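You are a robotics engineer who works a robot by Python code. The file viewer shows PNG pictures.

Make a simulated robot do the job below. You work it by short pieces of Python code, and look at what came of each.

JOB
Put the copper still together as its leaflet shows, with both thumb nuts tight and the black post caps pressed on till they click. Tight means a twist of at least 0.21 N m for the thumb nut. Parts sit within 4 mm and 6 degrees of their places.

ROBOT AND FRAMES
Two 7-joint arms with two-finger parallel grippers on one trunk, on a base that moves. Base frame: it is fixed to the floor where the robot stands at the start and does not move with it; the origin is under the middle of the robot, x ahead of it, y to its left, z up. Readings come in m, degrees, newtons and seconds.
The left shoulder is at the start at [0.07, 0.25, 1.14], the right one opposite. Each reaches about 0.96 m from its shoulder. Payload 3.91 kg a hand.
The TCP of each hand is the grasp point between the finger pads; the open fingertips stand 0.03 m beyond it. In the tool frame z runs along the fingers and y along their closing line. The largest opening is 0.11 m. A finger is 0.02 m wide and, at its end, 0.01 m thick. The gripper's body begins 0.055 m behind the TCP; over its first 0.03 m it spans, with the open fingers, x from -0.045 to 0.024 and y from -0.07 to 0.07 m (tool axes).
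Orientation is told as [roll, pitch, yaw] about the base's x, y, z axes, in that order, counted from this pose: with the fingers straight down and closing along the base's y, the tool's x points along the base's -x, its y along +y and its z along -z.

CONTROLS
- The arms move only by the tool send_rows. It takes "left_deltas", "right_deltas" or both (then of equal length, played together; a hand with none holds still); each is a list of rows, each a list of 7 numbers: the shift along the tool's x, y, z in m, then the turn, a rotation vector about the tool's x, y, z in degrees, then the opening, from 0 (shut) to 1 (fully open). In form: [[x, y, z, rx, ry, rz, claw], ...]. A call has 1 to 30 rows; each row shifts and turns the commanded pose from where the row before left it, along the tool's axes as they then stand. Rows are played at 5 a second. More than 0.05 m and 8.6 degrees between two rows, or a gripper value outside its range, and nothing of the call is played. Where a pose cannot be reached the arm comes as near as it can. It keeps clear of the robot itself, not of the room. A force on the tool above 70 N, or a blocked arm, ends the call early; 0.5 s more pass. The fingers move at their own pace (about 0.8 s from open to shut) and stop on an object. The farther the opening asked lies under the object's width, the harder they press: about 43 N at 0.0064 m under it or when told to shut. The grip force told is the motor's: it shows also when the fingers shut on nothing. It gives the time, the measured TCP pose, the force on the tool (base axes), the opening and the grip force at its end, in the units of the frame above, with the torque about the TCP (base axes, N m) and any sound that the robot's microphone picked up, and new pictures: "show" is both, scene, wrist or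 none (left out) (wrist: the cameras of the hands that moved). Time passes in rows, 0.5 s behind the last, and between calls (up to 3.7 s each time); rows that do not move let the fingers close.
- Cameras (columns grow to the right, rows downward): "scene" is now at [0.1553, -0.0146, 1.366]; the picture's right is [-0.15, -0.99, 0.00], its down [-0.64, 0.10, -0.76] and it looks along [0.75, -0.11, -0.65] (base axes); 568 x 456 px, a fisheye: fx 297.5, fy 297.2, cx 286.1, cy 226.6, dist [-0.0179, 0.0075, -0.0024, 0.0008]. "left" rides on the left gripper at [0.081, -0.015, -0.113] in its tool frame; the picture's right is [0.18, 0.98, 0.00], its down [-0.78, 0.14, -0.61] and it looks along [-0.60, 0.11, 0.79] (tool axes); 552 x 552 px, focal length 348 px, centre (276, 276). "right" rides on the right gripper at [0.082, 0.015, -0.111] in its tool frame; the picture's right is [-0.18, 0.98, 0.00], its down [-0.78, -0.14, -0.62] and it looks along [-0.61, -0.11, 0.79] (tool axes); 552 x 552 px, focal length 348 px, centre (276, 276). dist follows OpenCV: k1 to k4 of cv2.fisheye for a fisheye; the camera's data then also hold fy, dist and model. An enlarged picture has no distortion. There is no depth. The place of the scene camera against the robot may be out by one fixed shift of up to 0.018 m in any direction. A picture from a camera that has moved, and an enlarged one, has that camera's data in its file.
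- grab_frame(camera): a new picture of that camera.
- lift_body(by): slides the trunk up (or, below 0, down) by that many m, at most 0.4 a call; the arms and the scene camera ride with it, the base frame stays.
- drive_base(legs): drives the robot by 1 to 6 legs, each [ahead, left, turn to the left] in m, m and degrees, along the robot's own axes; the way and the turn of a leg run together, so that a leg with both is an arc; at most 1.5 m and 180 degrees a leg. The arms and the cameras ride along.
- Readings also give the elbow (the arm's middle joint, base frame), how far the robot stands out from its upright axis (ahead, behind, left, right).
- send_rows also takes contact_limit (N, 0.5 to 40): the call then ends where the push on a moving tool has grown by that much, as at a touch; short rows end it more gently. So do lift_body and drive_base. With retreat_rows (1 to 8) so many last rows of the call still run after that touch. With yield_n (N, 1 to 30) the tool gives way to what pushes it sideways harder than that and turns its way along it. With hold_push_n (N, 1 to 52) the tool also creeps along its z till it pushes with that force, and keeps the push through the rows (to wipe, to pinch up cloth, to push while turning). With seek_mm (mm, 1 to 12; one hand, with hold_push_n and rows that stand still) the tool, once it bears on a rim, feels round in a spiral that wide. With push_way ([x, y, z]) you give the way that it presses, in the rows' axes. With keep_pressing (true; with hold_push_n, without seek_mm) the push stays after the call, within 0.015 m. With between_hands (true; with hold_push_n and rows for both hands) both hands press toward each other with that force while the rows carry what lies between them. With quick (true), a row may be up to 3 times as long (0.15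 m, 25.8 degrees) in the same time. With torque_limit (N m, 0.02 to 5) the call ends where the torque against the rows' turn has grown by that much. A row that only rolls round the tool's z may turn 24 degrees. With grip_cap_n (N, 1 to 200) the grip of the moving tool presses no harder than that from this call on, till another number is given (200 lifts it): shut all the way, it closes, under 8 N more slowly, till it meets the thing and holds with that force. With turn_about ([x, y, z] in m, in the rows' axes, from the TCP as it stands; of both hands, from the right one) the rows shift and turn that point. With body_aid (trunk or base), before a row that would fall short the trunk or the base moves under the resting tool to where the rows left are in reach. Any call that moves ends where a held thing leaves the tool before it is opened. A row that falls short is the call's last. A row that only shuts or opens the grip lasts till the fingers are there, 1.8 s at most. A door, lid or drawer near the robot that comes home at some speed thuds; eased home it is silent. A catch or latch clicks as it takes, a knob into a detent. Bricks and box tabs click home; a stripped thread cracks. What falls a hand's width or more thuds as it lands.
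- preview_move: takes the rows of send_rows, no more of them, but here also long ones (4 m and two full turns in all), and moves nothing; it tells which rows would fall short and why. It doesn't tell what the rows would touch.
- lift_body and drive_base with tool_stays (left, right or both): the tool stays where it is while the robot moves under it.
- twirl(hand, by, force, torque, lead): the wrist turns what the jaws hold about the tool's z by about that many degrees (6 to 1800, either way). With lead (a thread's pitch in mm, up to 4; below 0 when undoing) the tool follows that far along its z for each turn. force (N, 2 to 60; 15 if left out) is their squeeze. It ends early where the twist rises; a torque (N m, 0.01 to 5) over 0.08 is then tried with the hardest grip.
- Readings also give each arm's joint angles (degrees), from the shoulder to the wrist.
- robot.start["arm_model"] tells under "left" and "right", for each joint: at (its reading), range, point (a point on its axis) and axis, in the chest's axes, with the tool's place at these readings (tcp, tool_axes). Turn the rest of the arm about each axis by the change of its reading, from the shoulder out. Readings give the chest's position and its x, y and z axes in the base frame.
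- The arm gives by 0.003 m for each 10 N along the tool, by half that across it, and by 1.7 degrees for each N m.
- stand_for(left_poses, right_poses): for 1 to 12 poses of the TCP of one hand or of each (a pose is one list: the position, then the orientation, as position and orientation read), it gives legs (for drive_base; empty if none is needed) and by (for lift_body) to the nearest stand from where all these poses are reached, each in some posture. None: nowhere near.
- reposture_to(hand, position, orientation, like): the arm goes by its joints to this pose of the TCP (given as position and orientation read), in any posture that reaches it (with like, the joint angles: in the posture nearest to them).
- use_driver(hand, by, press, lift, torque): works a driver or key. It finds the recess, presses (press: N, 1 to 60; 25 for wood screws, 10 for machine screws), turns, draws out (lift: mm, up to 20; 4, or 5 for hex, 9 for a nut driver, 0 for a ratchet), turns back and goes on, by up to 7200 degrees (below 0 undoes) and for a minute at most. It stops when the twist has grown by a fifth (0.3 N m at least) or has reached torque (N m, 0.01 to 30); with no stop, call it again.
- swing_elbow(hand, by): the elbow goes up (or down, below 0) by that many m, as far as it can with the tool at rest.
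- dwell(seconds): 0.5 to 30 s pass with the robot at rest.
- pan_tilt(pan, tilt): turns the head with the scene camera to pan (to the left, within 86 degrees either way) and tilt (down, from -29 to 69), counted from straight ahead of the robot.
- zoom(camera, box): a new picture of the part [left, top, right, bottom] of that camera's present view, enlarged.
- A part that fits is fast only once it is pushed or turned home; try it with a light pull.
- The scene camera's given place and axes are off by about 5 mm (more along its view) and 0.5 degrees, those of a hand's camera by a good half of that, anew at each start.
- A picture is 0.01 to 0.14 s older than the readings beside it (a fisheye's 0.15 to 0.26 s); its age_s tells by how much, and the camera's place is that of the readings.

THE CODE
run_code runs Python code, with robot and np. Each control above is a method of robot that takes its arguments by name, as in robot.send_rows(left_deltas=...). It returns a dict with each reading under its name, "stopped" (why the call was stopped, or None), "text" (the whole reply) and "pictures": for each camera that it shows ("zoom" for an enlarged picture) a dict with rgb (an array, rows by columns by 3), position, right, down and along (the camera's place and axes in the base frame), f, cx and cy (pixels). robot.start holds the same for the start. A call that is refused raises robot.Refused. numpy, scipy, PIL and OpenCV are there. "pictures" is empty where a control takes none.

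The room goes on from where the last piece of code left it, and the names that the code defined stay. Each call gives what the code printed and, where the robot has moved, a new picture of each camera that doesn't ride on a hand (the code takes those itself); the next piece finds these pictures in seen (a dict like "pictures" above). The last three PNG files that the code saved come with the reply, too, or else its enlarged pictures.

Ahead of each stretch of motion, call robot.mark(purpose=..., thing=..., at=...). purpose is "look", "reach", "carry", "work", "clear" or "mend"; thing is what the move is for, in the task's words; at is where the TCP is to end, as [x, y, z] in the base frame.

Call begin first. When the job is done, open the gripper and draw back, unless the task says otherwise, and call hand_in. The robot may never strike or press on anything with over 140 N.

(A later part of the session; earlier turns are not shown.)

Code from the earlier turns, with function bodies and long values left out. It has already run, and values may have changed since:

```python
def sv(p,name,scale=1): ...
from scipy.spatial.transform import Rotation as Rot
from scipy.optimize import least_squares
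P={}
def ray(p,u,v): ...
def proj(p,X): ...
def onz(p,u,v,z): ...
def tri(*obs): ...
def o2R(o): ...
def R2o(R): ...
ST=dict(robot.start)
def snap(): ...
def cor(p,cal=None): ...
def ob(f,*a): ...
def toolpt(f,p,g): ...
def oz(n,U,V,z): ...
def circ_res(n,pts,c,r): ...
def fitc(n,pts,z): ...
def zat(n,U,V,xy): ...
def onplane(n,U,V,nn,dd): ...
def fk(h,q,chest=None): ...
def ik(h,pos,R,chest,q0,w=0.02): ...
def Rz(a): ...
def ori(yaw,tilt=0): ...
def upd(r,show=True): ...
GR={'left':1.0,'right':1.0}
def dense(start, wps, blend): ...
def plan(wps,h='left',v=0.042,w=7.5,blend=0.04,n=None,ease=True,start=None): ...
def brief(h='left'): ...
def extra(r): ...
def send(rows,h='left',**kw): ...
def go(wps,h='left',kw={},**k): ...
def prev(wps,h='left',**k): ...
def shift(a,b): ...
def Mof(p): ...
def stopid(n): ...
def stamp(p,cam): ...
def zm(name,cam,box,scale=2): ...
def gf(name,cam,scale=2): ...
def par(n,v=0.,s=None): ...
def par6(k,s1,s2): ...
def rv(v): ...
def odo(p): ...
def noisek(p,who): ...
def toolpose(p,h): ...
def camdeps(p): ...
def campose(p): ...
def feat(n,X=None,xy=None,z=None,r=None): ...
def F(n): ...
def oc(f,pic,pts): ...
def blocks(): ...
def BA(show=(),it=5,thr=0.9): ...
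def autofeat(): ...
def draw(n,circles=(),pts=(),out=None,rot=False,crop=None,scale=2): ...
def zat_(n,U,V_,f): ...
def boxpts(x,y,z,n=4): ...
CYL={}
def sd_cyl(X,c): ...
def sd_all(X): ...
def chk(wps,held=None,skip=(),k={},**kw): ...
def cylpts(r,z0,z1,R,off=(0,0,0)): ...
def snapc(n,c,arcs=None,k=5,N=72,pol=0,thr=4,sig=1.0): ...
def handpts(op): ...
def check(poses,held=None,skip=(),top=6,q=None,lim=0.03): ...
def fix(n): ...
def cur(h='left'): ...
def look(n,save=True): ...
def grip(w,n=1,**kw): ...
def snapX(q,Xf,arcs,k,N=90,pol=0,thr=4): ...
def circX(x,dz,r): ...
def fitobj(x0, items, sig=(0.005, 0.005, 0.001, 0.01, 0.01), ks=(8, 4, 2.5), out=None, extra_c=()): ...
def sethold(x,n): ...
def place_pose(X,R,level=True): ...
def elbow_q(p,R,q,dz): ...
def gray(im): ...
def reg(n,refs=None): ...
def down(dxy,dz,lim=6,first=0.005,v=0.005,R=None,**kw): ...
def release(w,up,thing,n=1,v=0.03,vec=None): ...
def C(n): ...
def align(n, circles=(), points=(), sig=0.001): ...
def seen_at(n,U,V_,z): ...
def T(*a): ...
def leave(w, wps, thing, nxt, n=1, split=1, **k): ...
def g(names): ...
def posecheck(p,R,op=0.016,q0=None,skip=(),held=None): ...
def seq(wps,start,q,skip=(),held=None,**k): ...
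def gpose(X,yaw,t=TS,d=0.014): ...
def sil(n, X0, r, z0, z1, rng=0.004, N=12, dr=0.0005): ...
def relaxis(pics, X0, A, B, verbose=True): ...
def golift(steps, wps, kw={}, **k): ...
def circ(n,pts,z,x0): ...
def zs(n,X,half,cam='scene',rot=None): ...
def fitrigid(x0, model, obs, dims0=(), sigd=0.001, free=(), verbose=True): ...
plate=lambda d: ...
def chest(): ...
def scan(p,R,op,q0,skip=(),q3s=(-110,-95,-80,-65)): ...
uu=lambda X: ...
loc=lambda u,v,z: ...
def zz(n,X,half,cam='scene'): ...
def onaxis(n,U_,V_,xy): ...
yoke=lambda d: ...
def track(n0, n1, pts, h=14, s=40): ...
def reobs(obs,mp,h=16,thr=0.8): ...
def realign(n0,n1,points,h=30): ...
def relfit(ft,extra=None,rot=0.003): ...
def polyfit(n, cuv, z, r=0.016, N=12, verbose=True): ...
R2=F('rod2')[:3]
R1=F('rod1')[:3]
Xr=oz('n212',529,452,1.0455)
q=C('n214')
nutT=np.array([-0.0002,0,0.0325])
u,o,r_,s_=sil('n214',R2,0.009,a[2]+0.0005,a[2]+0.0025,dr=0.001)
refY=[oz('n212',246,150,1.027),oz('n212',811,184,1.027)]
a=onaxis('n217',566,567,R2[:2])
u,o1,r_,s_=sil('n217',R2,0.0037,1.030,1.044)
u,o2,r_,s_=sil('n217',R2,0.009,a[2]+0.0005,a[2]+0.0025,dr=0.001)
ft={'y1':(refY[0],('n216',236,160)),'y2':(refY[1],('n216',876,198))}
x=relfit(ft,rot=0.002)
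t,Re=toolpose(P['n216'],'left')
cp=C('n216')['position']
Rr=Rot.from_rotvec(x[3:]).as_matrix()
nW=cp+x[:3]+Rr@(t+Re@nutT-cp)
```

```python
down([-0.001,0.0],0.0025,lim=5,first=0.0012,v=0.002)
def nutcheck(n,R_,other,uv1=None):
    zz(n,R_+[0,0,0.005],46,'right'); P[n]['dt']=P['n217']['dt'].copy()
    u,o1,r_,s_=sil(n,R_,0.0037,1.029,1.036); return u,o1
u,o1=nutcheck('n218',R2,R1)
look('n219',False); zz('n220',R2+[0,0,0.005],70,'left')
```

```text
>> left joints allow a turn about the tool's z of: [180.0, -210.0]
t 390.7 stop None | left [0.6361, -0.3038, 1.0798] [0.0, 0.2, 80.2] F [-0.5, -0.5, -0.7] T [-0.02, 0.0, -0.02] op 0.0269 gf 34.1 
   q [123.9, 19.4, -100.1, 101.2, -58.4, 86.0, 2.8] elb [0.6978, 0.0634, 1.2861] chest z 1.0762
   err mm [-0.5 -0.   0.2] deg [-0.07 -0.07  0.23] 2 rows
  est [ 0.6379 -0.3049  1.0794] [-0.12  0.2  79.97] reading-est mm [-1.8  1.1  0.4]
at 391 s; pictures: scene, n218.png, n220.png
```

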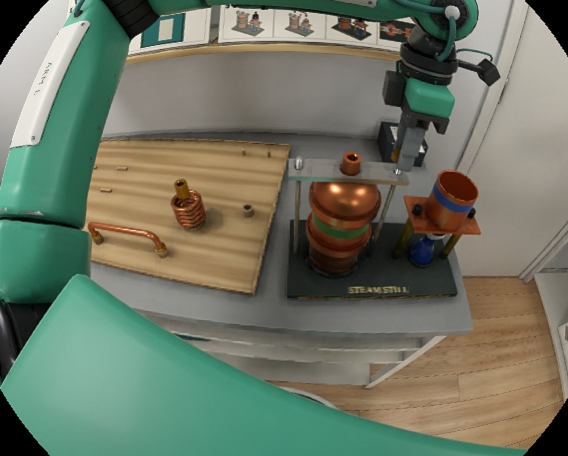

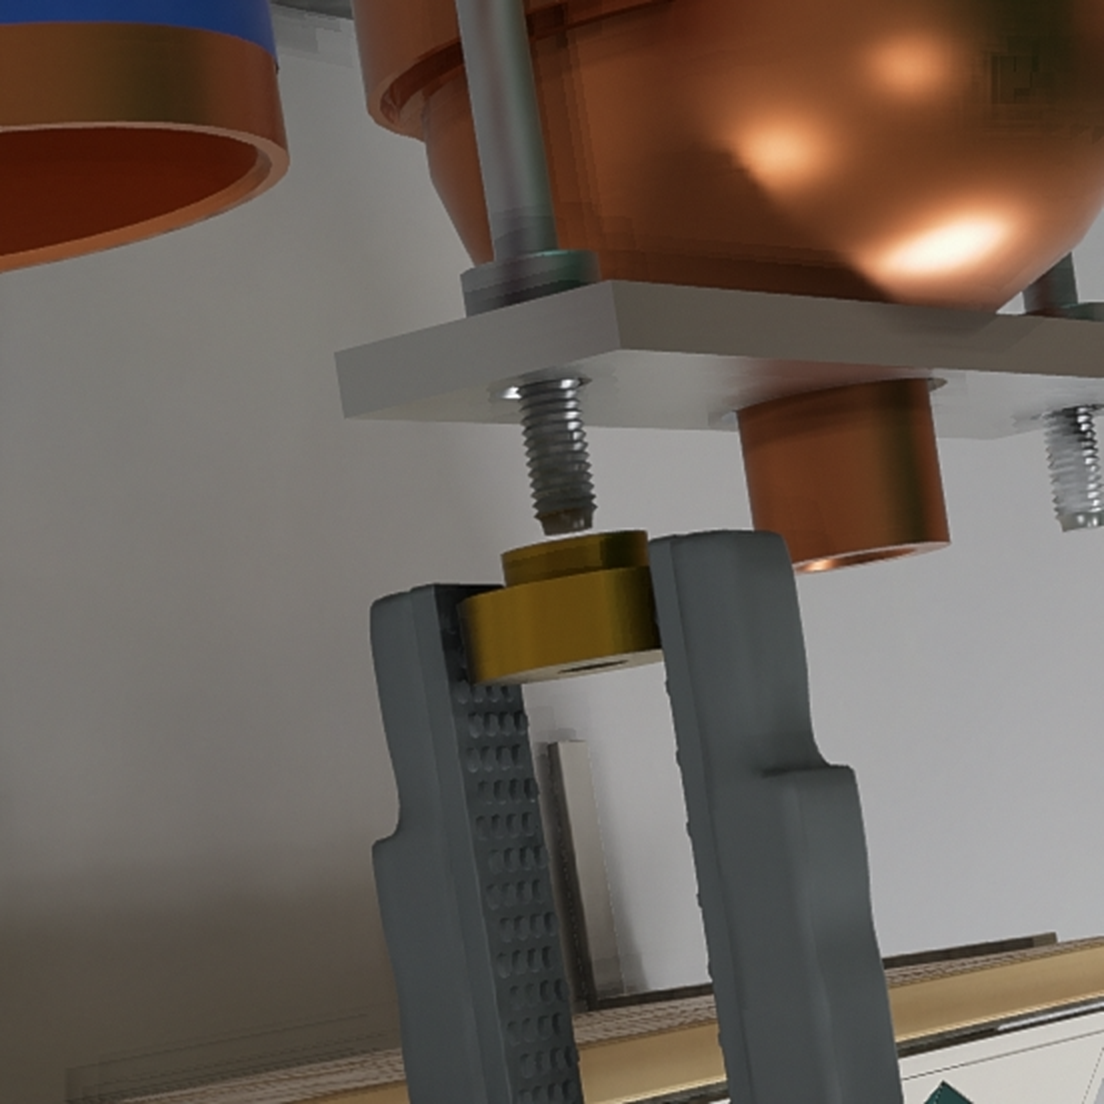

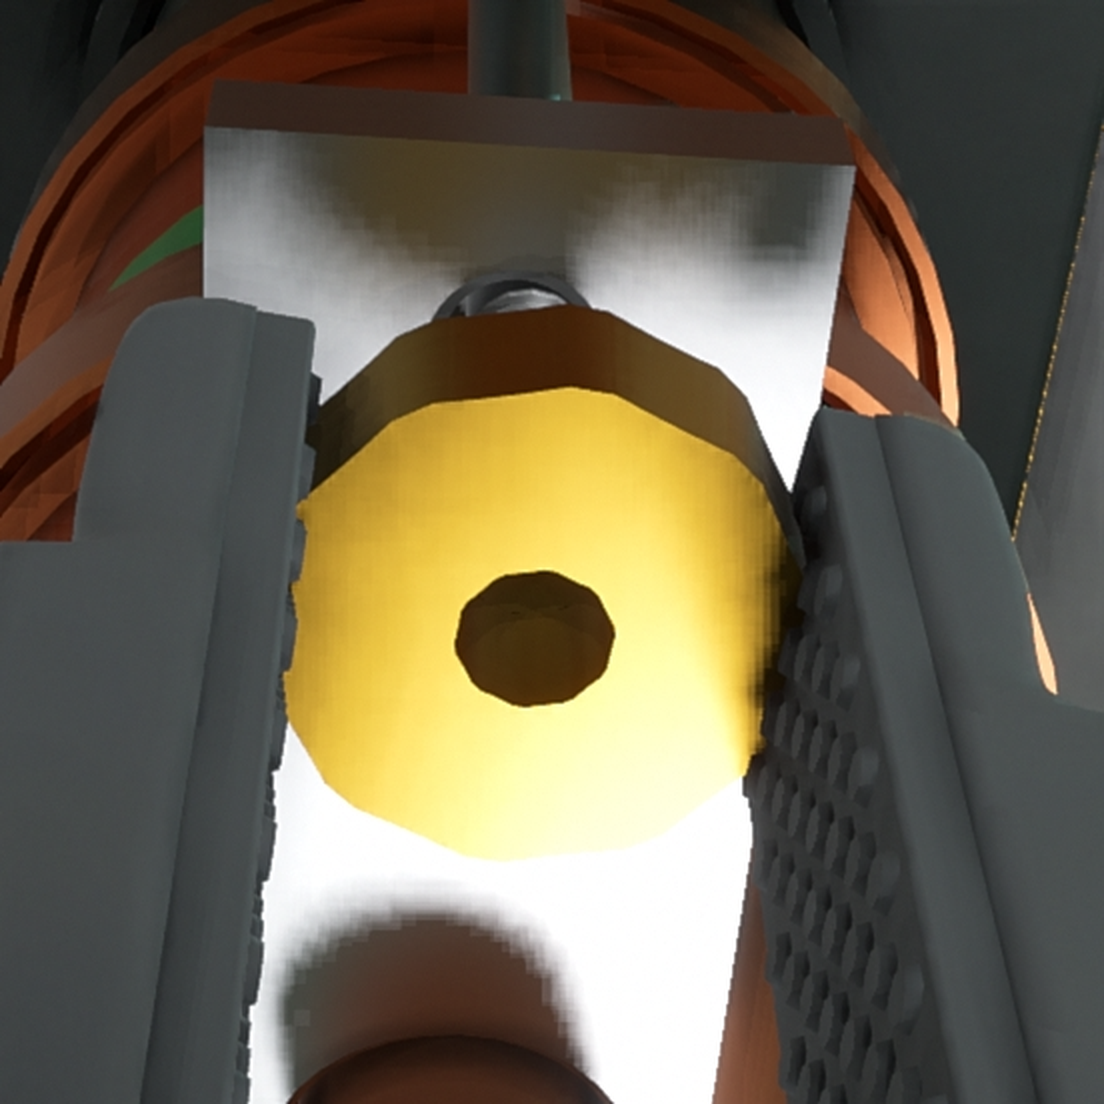

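```python
a=onaxis('n218',575,541,R2[:2])
u,o2,r_,s_=sil('n218',R2,0.009,a[2]+0.0005,a[2]+0.0025,dr=0.001)
ft={'y1':(refY[0],('n220',205,127)),'y2':(refY[1],('n220',854,166))}
x=relfit(ft,rot=0.002)
t,Re=toolpose(P['n220'],'left'); cp=C('n220')['position']; Rr=Rot.from_rotvec(x[3:]).as_matrix()
nW=cp+x[:3]+Rr@(t+Re@nutT-cp); mv=Xr-nW; print('move mm',(mv*1e3).round(2),'along u',(mv[:2]@u*1e3).round(2),'right cam says',-(o2-o1)*1e3)
if np.linalg.norm(mv[:2])<0.0008:
    down([0,0],0.02,lim=4,first=0.002,v=0.002)
    zz('n221',R2+[0,0,0.005],46,'right')
```

```text
z [1.0467] [-1.8  0.3]
  rel [0.13 1.7  0.19] [ 0.   -0.    0.01] [ 0.   0.1 -0.  -0.1]
move mm [ 0.04 -0.57 -1.58] along u -0.36 right cam says -0.6999999999999957
   >> left joints allow a turn about the tool's z of: [180.0, -210.0]
   >> stopped in row 8 (left hand): the force on the tool changed by as much as was asked; the commanded pose now lies on the row's line, as far along as the tool got
t 392.9 stop stopped in row 8 (left hand): the force on the tool changed by as much as was asked; the commanded pose now lies on the row's line, as far along as the tool got | left [0.6354, -0.3029, 1.0658] [0.0, 0.1, 80.2] F [1.9, 1.0, -0.7] T [0.07, 0.01, 0.01] op 0.0269 gf 33.6 
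   q [122.9, 19.2, -100.7, 101.9, -59.6, 84.9, 3.4] elb [0.7031, 0.0626, 1.283] chest z 1.0762
   err mm [-2.5  2.   6.4] deg [0.12 0.1  0.23] 10 rows
at 393 s; pictures: scene, n221.png
```

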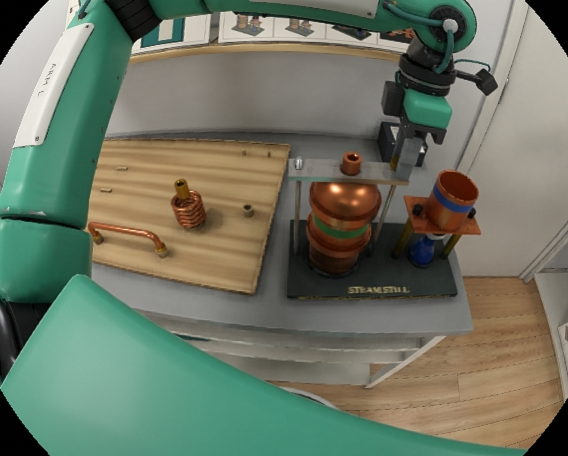

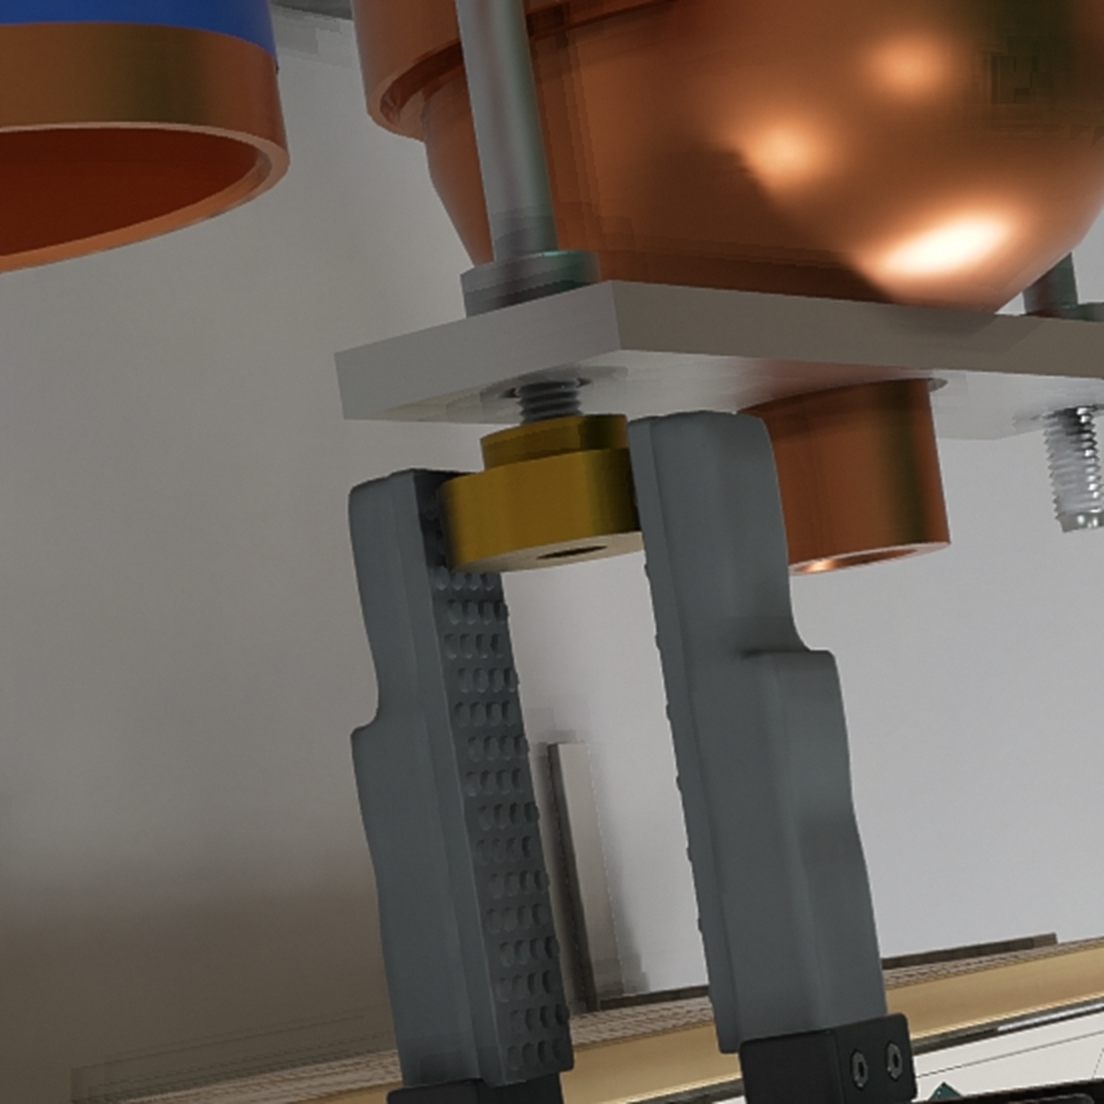

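```python
robot.mark(purpose='work',thing='thumb nut',at=[float(R2[0]),float(R2[1]),1.061])
r=robot.twirl(hand='left',by=1800,force=15,torque=0.3,lead=1.2); upd(r,False); print(r['text']); 
zz('n222',R2+[0,0,0.005],46,'right')
look('n223')
```

```text
clock: 451.1
left_position: [0.6366, -0.3035, 1.0641]
left_orientation: [-0.2, 0.5, -80.3]
left_contact_force: [-0.6, 0.6, 0.1]
left_mean force: [0.44, 0.21, -0.13]
left_torque: [0.03, 0.0, 0.0]
left_opening: 0.0424
left_finger_force: 0.0
left_joint angles: [92.1, 15.4, -64.5, 101.9, -81.7, 115.2, -146.5]
left_elbow: [0.7505, 0.0135, 1.0997]
right_position: [0.4274, -0.6111, 1.0992]
right_orientation: [0.0, -57.0, 58.1]
right_contact_force: [-0.1, 0.3, -0.6]
right_mean force: [-0.06, -0.34, 0.17]
right_torque: [0.01, 0.0, 0.02]
right_opening: 0.1099
right_finger_force: 0.0
right_joint angles: [98.8, 91.1, -77.8, 114.7, 145.9, -75.7, -55.7]
right_elbow: [-0.0116, -0.7231, 1.0821]
trunk travel left (down, up): [-0.51, 0.43]
robot x, y, heading: [0.1898, -0.0986, -24.8]
stands out: [0.55, 0.29, 0.41, 0.721]
chest position: [0.1935, -0.1042, 1.0763]
chest axes: [[0.907, -0.4211, -0.0032], [0.4211, 0.907, 0.0017], [0.0022, -0.0029, 1.0]]
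head pan, tilt: [23.9, 49.9]
fingers rolled: 1060.0
strokes: 7
  est [ 0.6367 -0.3028  1.0632] [ -0.19   0.52 -80.3 ] reading-est mm [-0.1 -0.7  0.9]
at 451 s; pictures: scene, n222.png, n223.png
```

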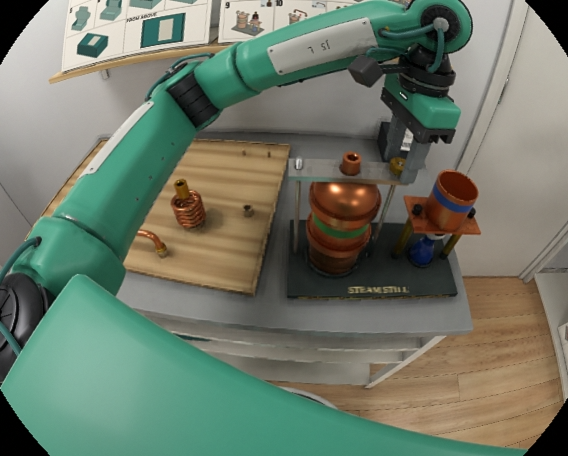

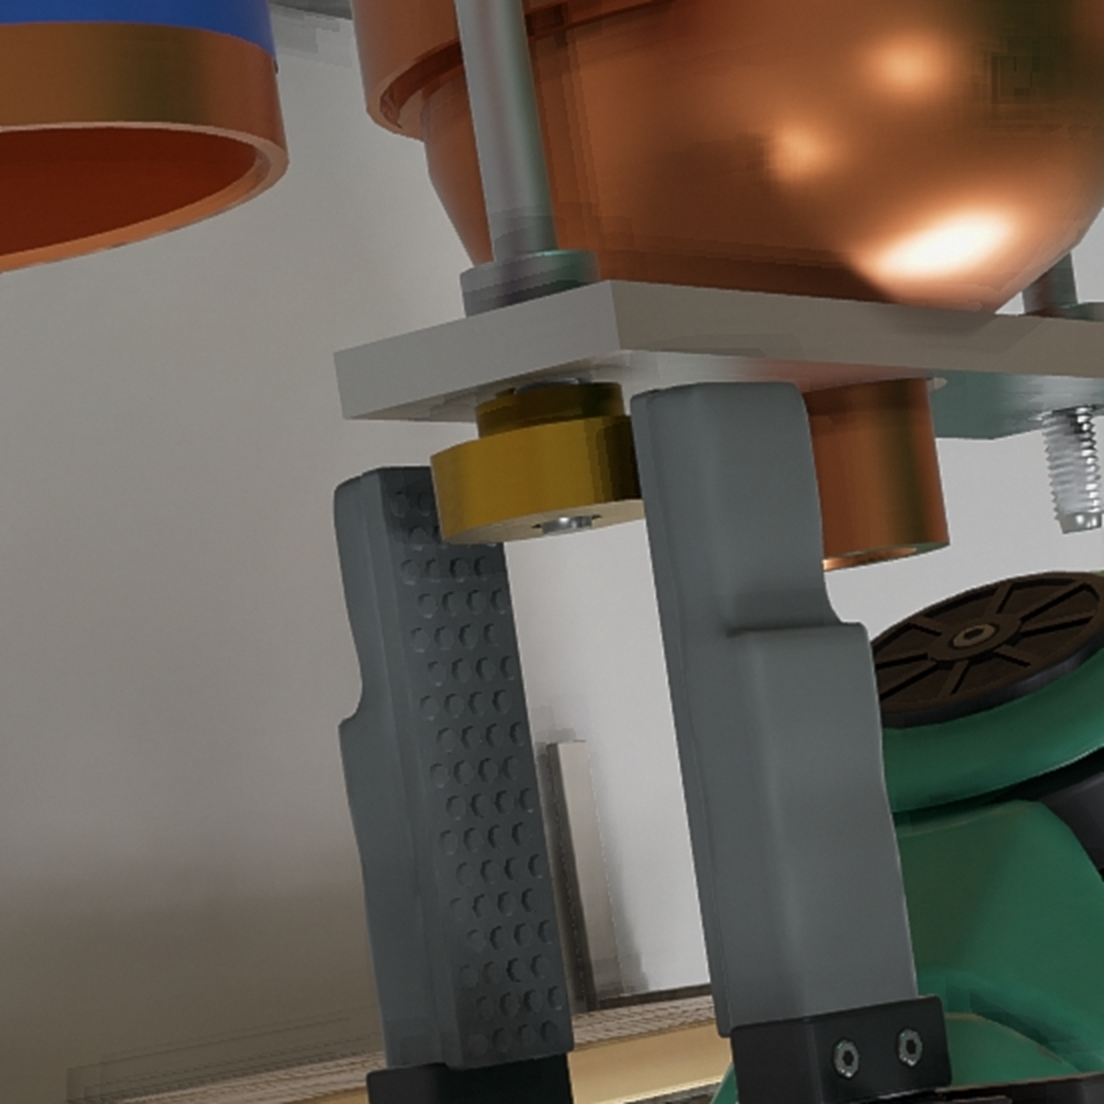

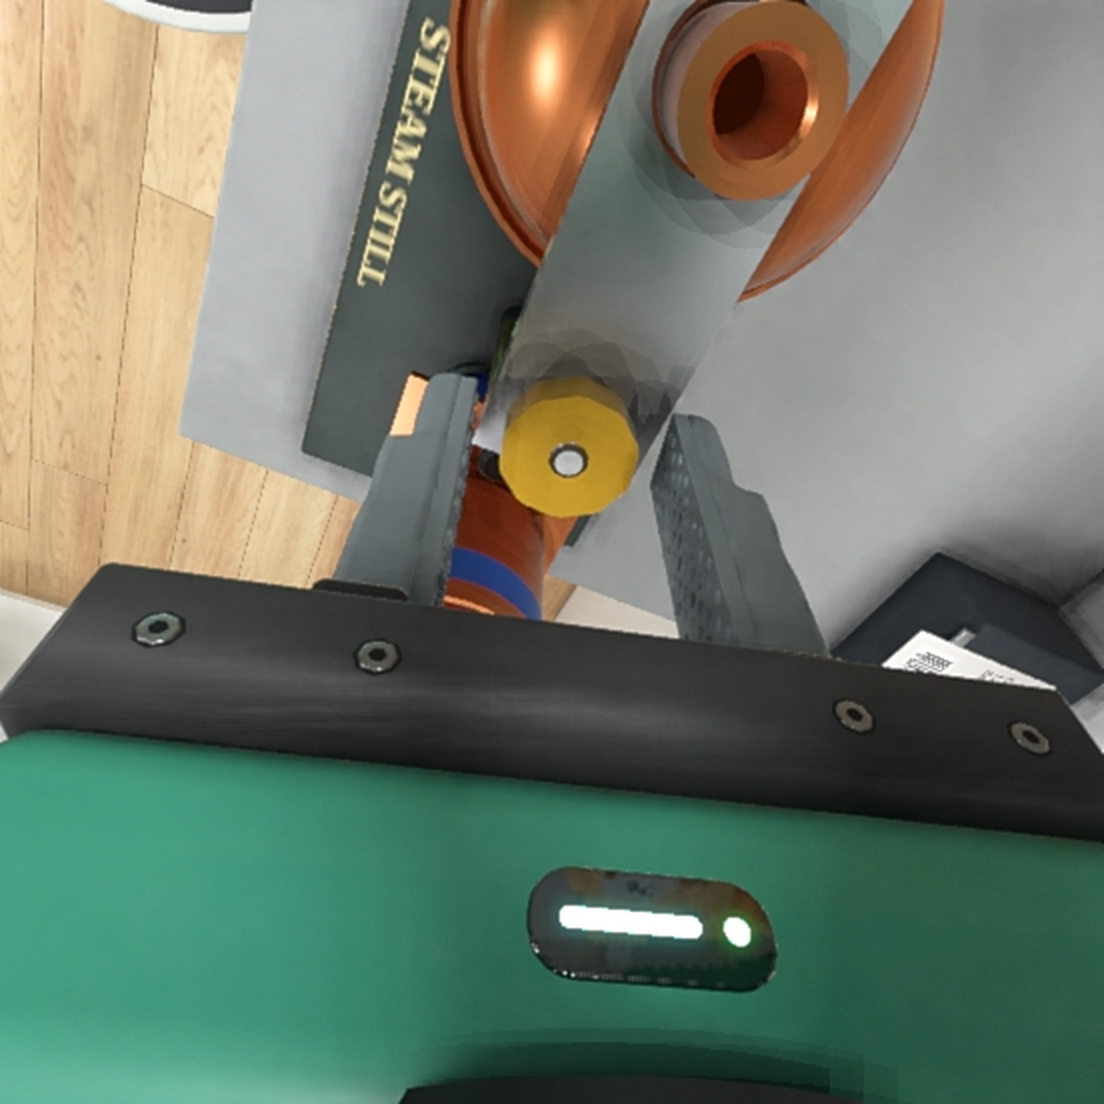

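```python
print(r['stopped'])
r=robot.twirl(hand='left',by=900,force=15,torque=0.3,lead=1.25); upd(r,False); print(r['stopped']); print('\n'.join(l for l in r['text'].split('\n') if not l.startswith('right') and not l.startswith('chest')))
zz('n224',R2+[0,0,0.005],46,'right')
look('n225')
```

```text
None
the twist at the wrist rose to the torque asked for
clock: 493.4
left_position: [0.6362, -0.3033, 1.0639]
left_orientation: [0.3, -0.2, 101.8]
left_contact_force: [-0.3, 0.3, -0.1]
left_mean force: [-0.5, 0.26, -0.2]
left_torque: [0.01, -0.03, 0.0]
left_opening: 0.0428
left_finger_force: 0.0
left_joint angles: [99.7, 18.3, -73.8, 102.0, -76.2, 106.6, 33.7]
left_elbow: [0.7484, 0.033, 1.147]
trunk travel left (down, up): [-0.51, 0.43]
robot x, y, heading: [0.1899, -0.0986, -24.8]
stands out: [0.576, 0.29, 0.426, 0.72]
head pan, tilt: [23.9, 49.9]
fingers rolled: 395.0
strokes: 5
stopped: the twist at the wrist rose to the torque asked for
  est [ 0.638  -0.3034  1.0634] [  0.29  -0.33 101.69] reading-est mm [-1.8  0.1  0.5]
at 493 s; pictures: scene, n224.png, n225.png
```

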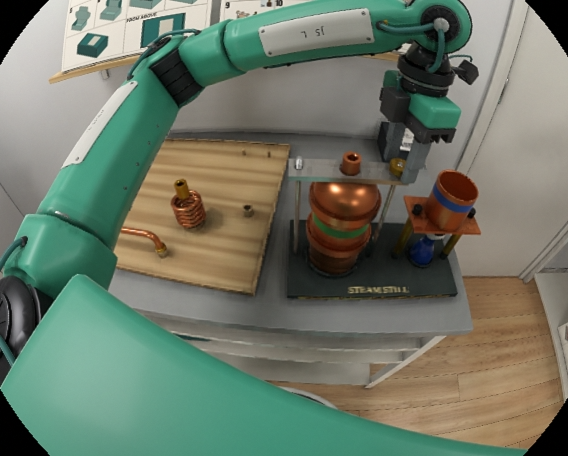

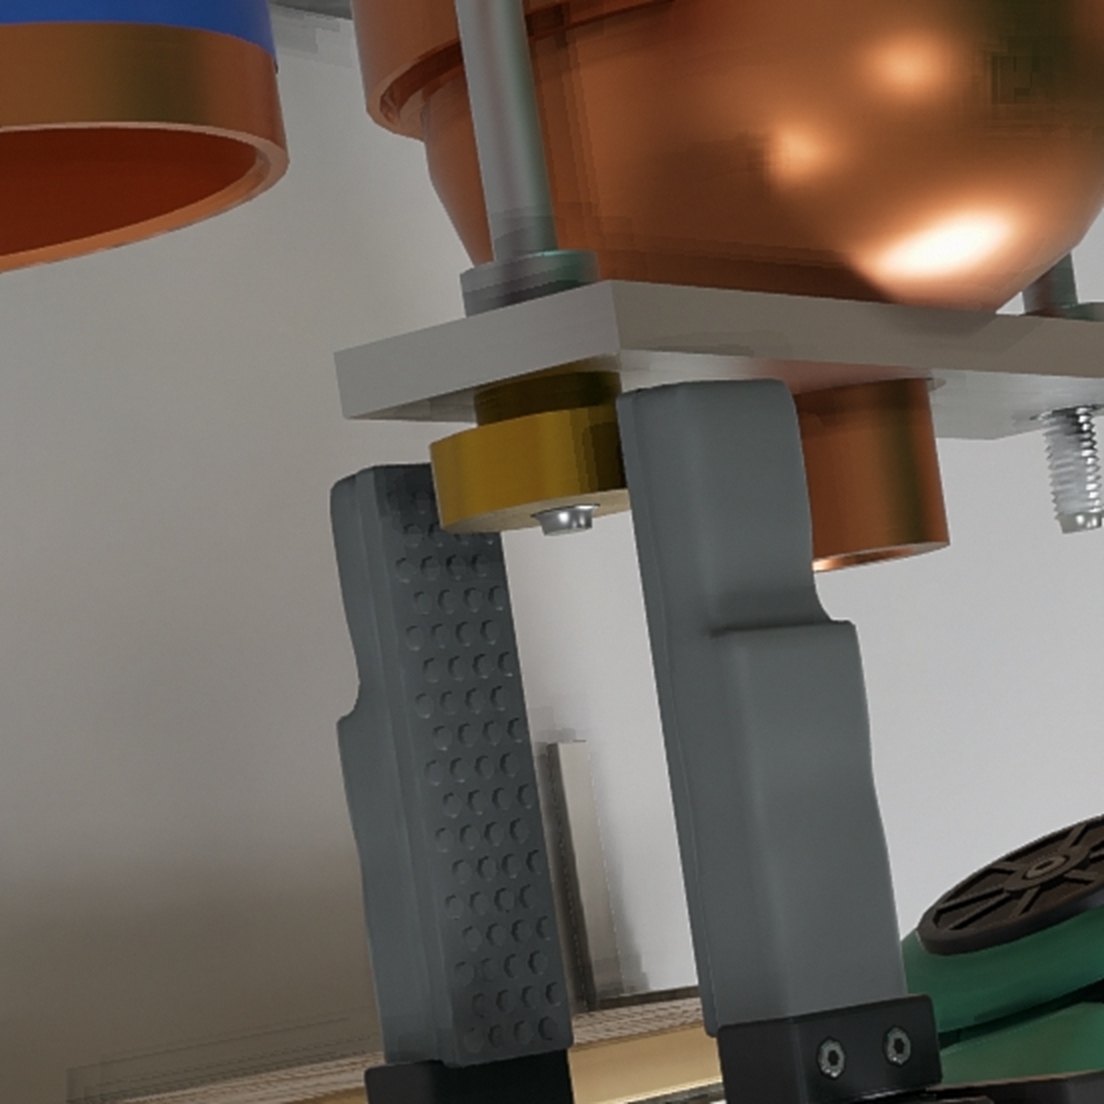

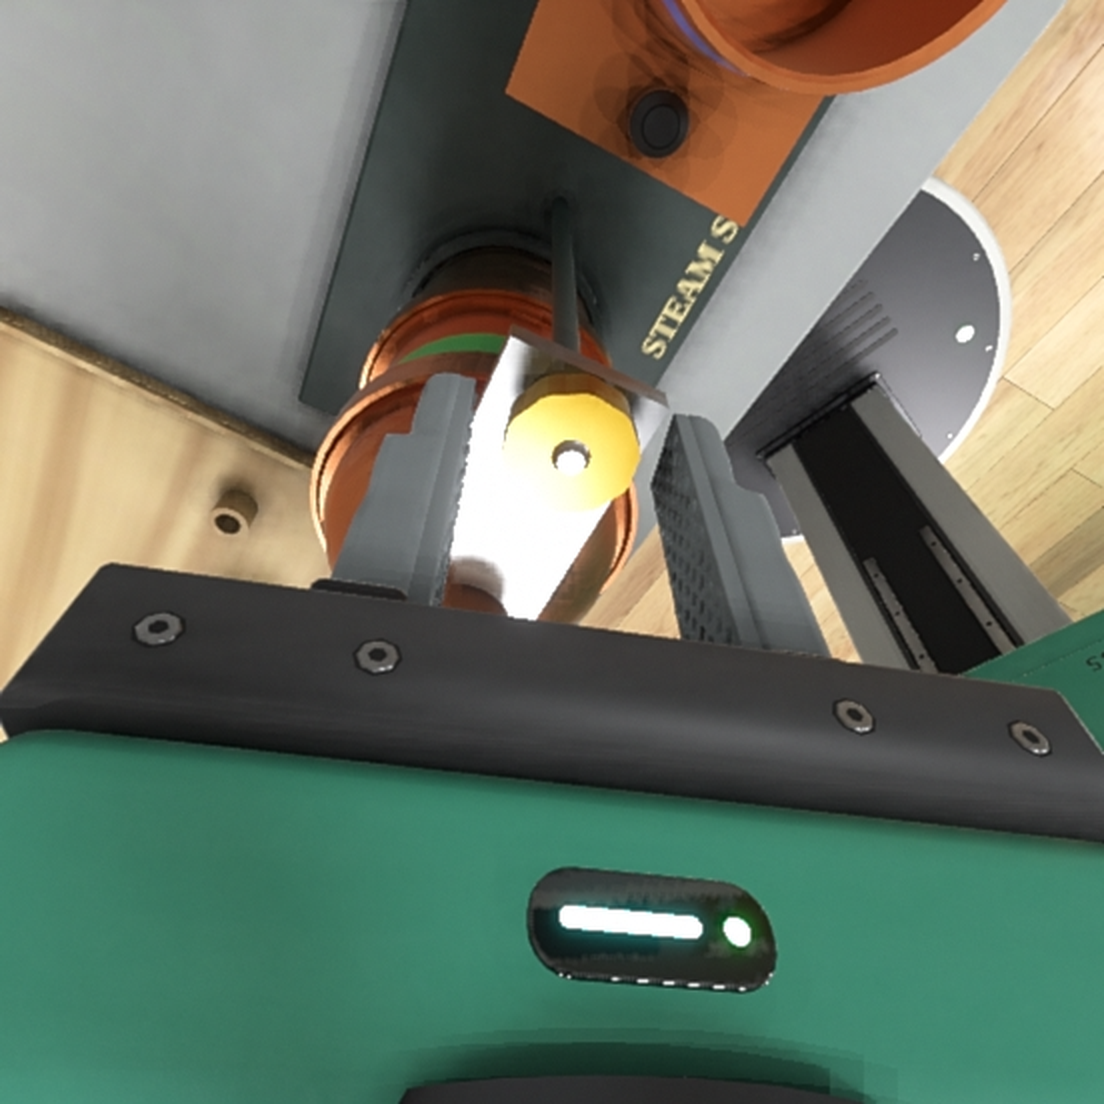

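```python
GR['left']=ST['left_opening']/0.11
CYL['nutA']=[*R2[:2],0.0157,1.027,1.043]
NL=np.array([0.685,0.342,0.8235])
p,R,_=cur()
robot.mark(purpose='clear',thing='thumb nut',at=(p+[0,0,0.045]).tolist())
go([(p+[0,0.003,0.045],R,0.044)],v=0.035)
W=[(np.array([0.645,-0.27,1.118]),ori(100),0.044),(np.array([0.655,-0.09,1.118]),ori(92),0.044),(np.array([0.684,0.33,0.96]),ori(74),0.044),(np.r_[NL[:2],0.878],ori(72.5),0.044)]
p,R,_=cur()
rows,poses,qq=seq(W,(p,R,0.044),ST['left_joint angles'],blend=0.04)
print(robot.preview_move(left_deltas=rows[:30])['text'])
check([(np.r_[NL[:2],0.841],ori(72.5),0.044)],q=qq)
```

```text
>> left joints allow a turn about the tool's z of: [200.0, -190.0]
t 494.8 stop None | left [0.6361, -0.3009, 1.109] [0.3, -0.5, 101.8] F [0.0, 0.0, -0.6] T [0.0, 0.03, -0.01] op 0.0441 gf 0.1 
   q [110.3, 19.1, -80.0, 98.9, -67.6, 102.9, 30.7] elb [0.7306, 0.0466, 1.2144] chest z 1.0766
   err mm [-1.9 -0.5  0.6] deg [0.16 0.05 0.11] 3 rows
  clear: [(('finger', 'pipe0'), 22, 17)] ik err 0.0 q [ 96. 119. -95. 122. -92.  92. -80.] elb [0.35 0.49 1.06]
     n 20 min [ 96.  22. -95. 100. -92.  92. -80.] max [110. 119. -71. 133. -62. 111.  29.]
every row is in reach
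  clear: [(('finger', 'board'), 0, 0), (('body', 'pipe0'), 23, 0), (('finger', 'pipe0'), 24, 0)] ik err 0.0 q [  95.  119. -101.  121.  -95.   86.  -80.] elb [0.35 0.49 1.06]
at 495 s; pictures: scene
```

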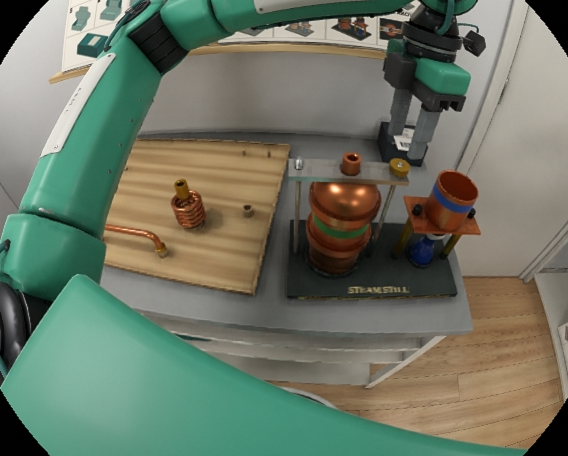

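```python
robot.mark(purpose='reach',thing='thumb nut',at=[0.685,0.342,0.842])
go(W,blend=0.04)
look('n226')
zz('n227',NL,50,'left')
```

```text
>> left joints allow a turn about the tool's z of: [90.0, -250.0]
t 499.9 stop None | left [0.6859, 0.3407, 0.8767] [0.0, 0.1, 72.4] F [0.3, -0.8, -0.3] T [0.0, 0.0, -0.01] op 0.0441 gf 0.1 
   q [84.1, 119.4, -87.8, 122.4, -89.0, 85.9, -79.7] elb [0.3507, 0.4978, 1.0946] chest z 1.0743
   err mm [ 0.9 -1.3 -1.3] deg [-0.1   0.03 -0.1 ] 20 rows
  est [0.6864 0.3388 0.8753] [-0.07  0.16 72.3 ] reading-est mm [-0.5  1.9  1.4]
at 500 s; pictures: scene, n226.png, n227.png
```

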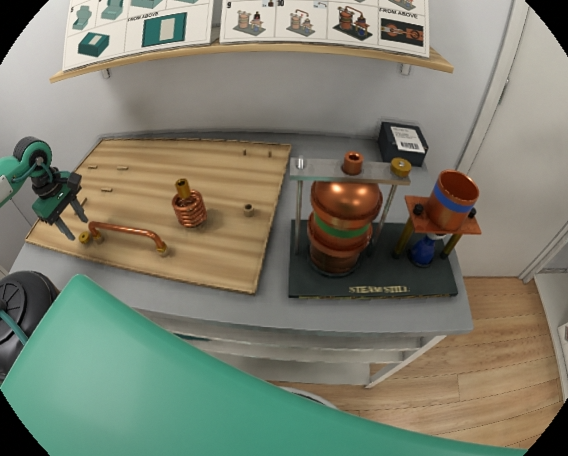

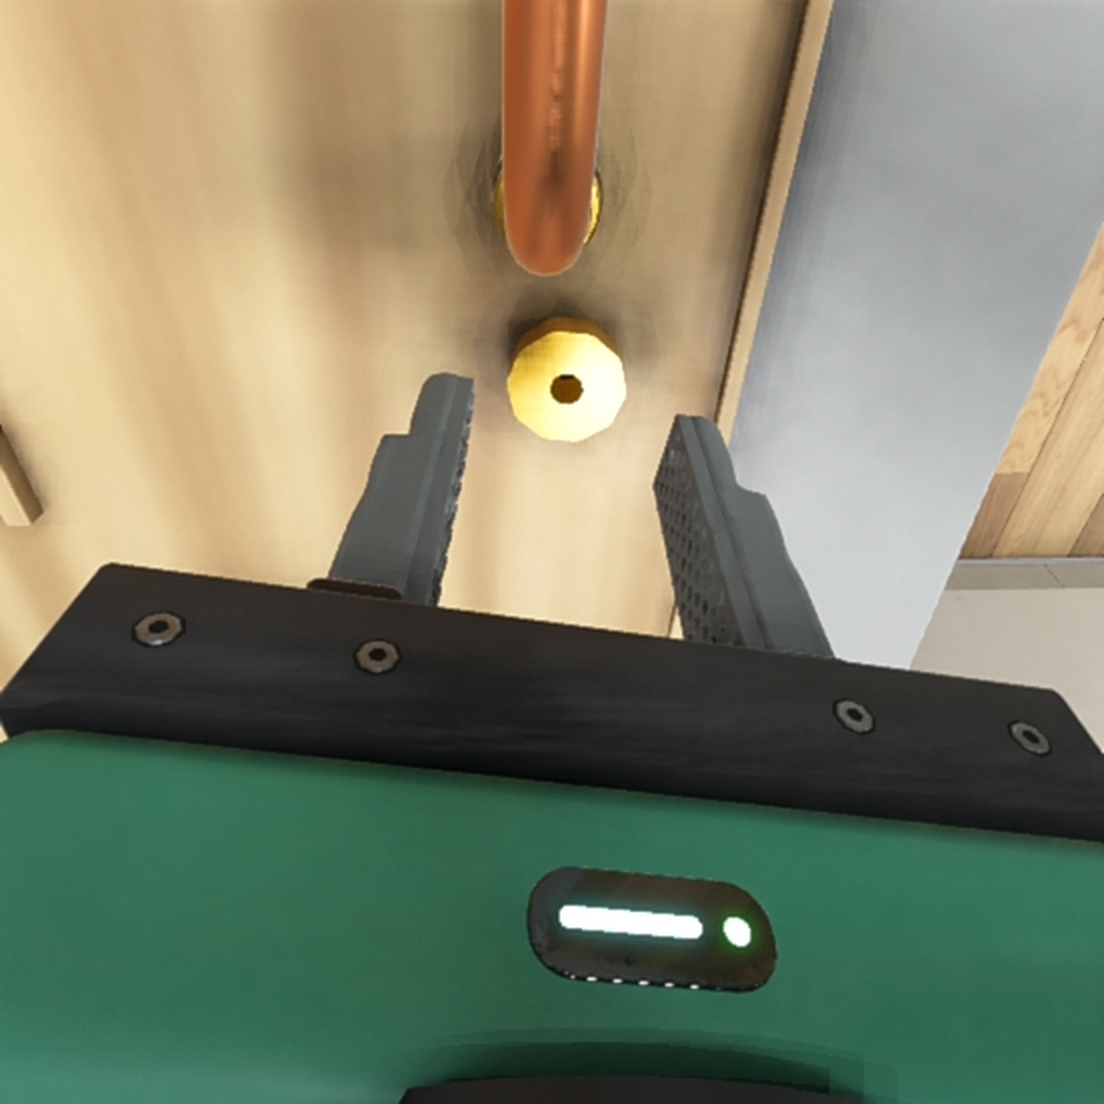

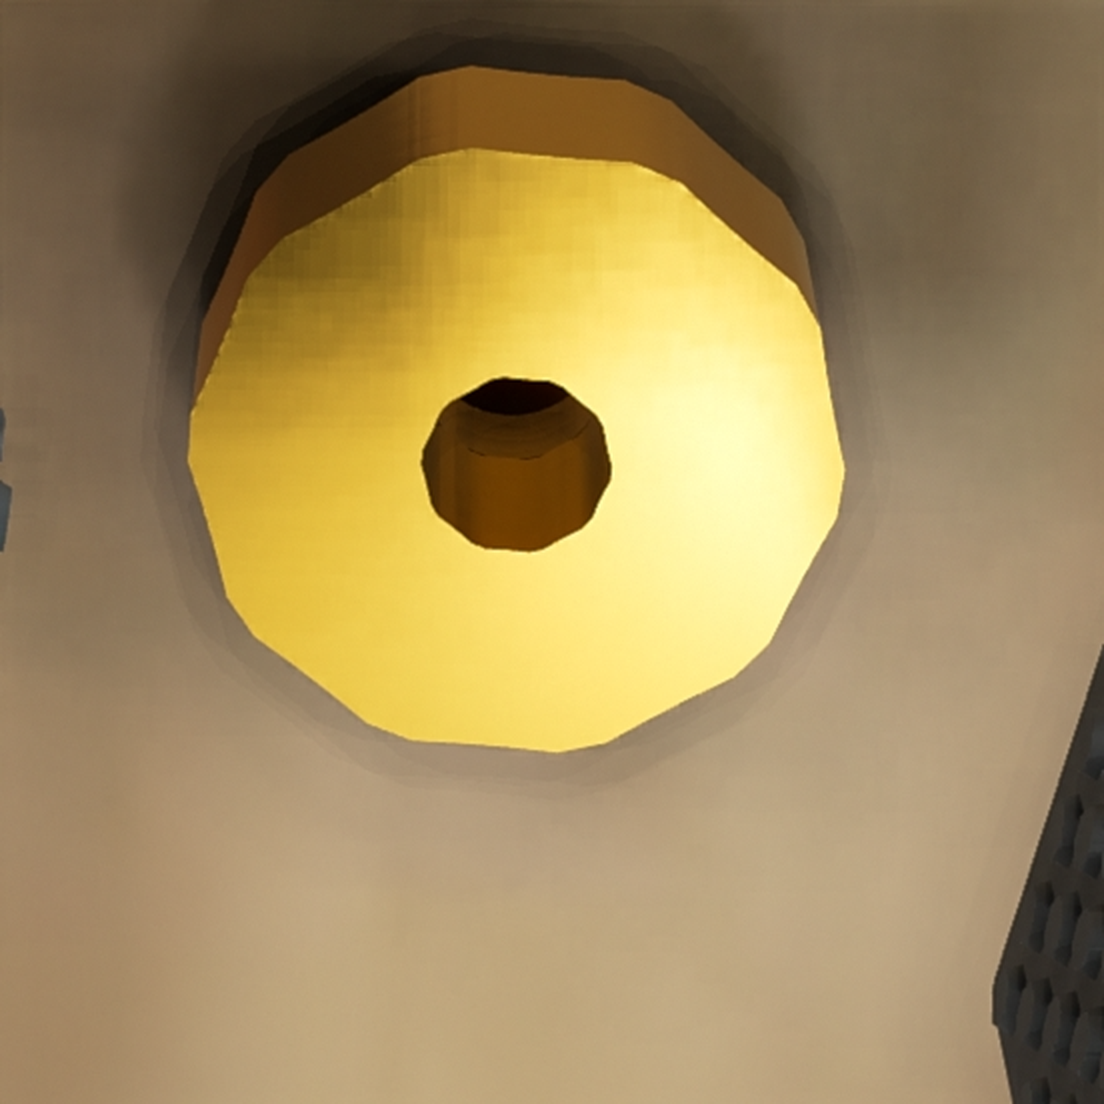

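```python
tv3=[(473,148),(634,162),(683,182),(796,283),(820,326),(845,470),(838,517),(771,642),(735,676),(607,742),(558,752),(412,740),(367,723),(254,635),(226,596),(188,459),(191,412),(248,279),(283,239),(417,160)]
t,Re=toolpose(P['n227'],'left')
for z in (0.822,0.823,0.824):
    X=np.array([oz('n227',u,v,z) for u,v in tv3]); c2=least_squares(lambda c:np.hypot(X[:,0]-c[0],X[:,1]-c[1])-c[2],[.685,.34,.015]).x
    print(z,(c2*1e3).round(2),'d',((c2[:2]-t[:2])*1e3).round(1))
print(np.sort(np.degrees(np.arctan2(X[:,1]-c2[1],X[:,0]-c2[0]))%36).round(0))
zz('k200',[0.734,0.062,0.87],30)
zz('p200',[0.668,0.205,0.84],50)
```

```text
0.822 [686.21 338.22  15.23] d [-0.2 -0.6]
0.823 [686.17 337.74  15.13] d [-0.2 -1. ]
0.824 [686.13 337.27  15.04] d [-0.2 -1.5]
[19. 19. 19. 19. 19. 19. 19. 19. 19. 20. 28. 28. 28. 28. 28. 28. 28. 28. 29. 29.]
at 500 s; pictures: k200.png, p200.png
```

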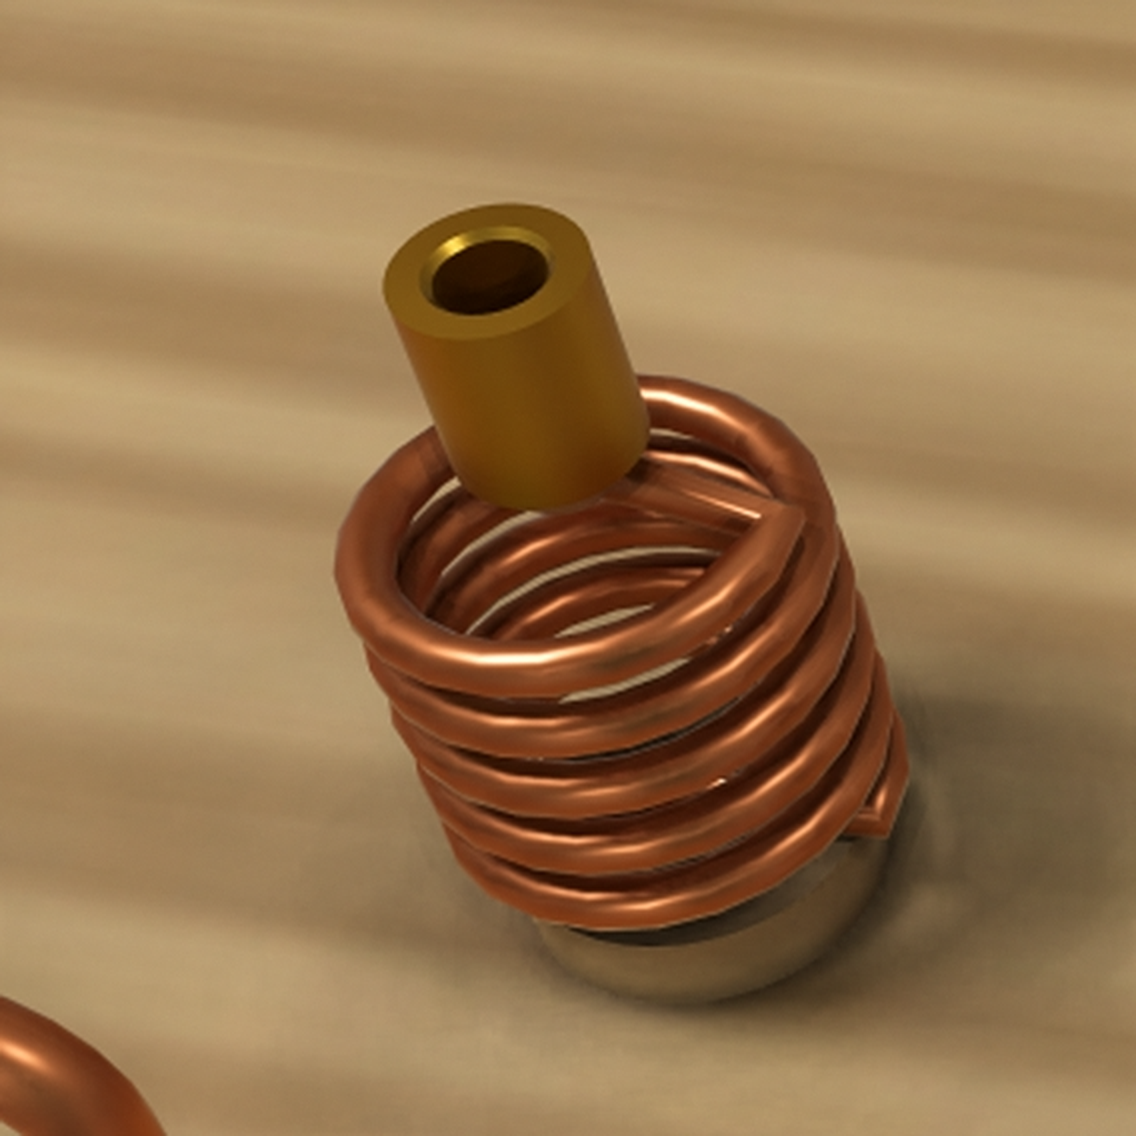

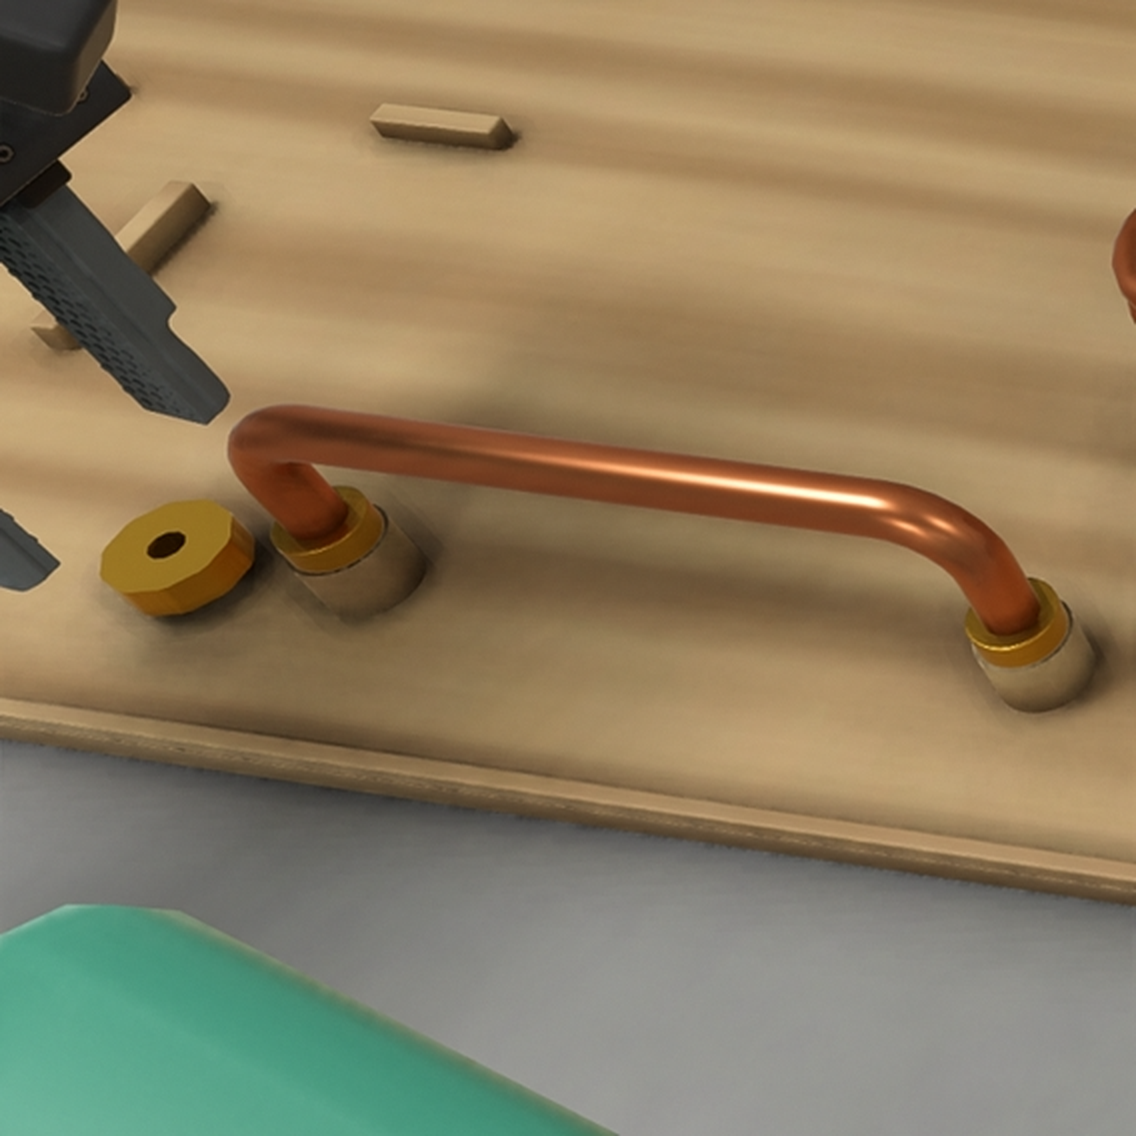

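```python
down([-0.0002,-0.0008],0.0315,lim=6,first=0.018,v=0.006,R=ori(60))
look('n228',False)
zz('n229',[0.6862,0.3378,0.822],60,'left')
```

```text
>> left joints allow a turn about the tool's z of: [80.0, -260.0]
t 501.6 stop None | left [0.6867, 0.3404, 0.8453] [-0.1, 0.0, 60.0] F [0.4, -0.5, 0.1] T [0.01, -0.01, 0.02] op 0.0441 gf 0.0 
   q [83.9, 118.8, -93.2, 122.1, -92.1, 81.0, -91.7] elb [0.3556, 0.4944, 1.0897] chest z 1.0759
   err mm [0.5 2.4 1.5] deg [-0.05 -0.09  0.  ] 6 rows
  est [0.6872 0.3408 0.8456] [-0.18 -0.1  60.06] reading-est mm [-0.5 -0.4 -0.3]
at 502 s; pictures: scene, n229.png
```

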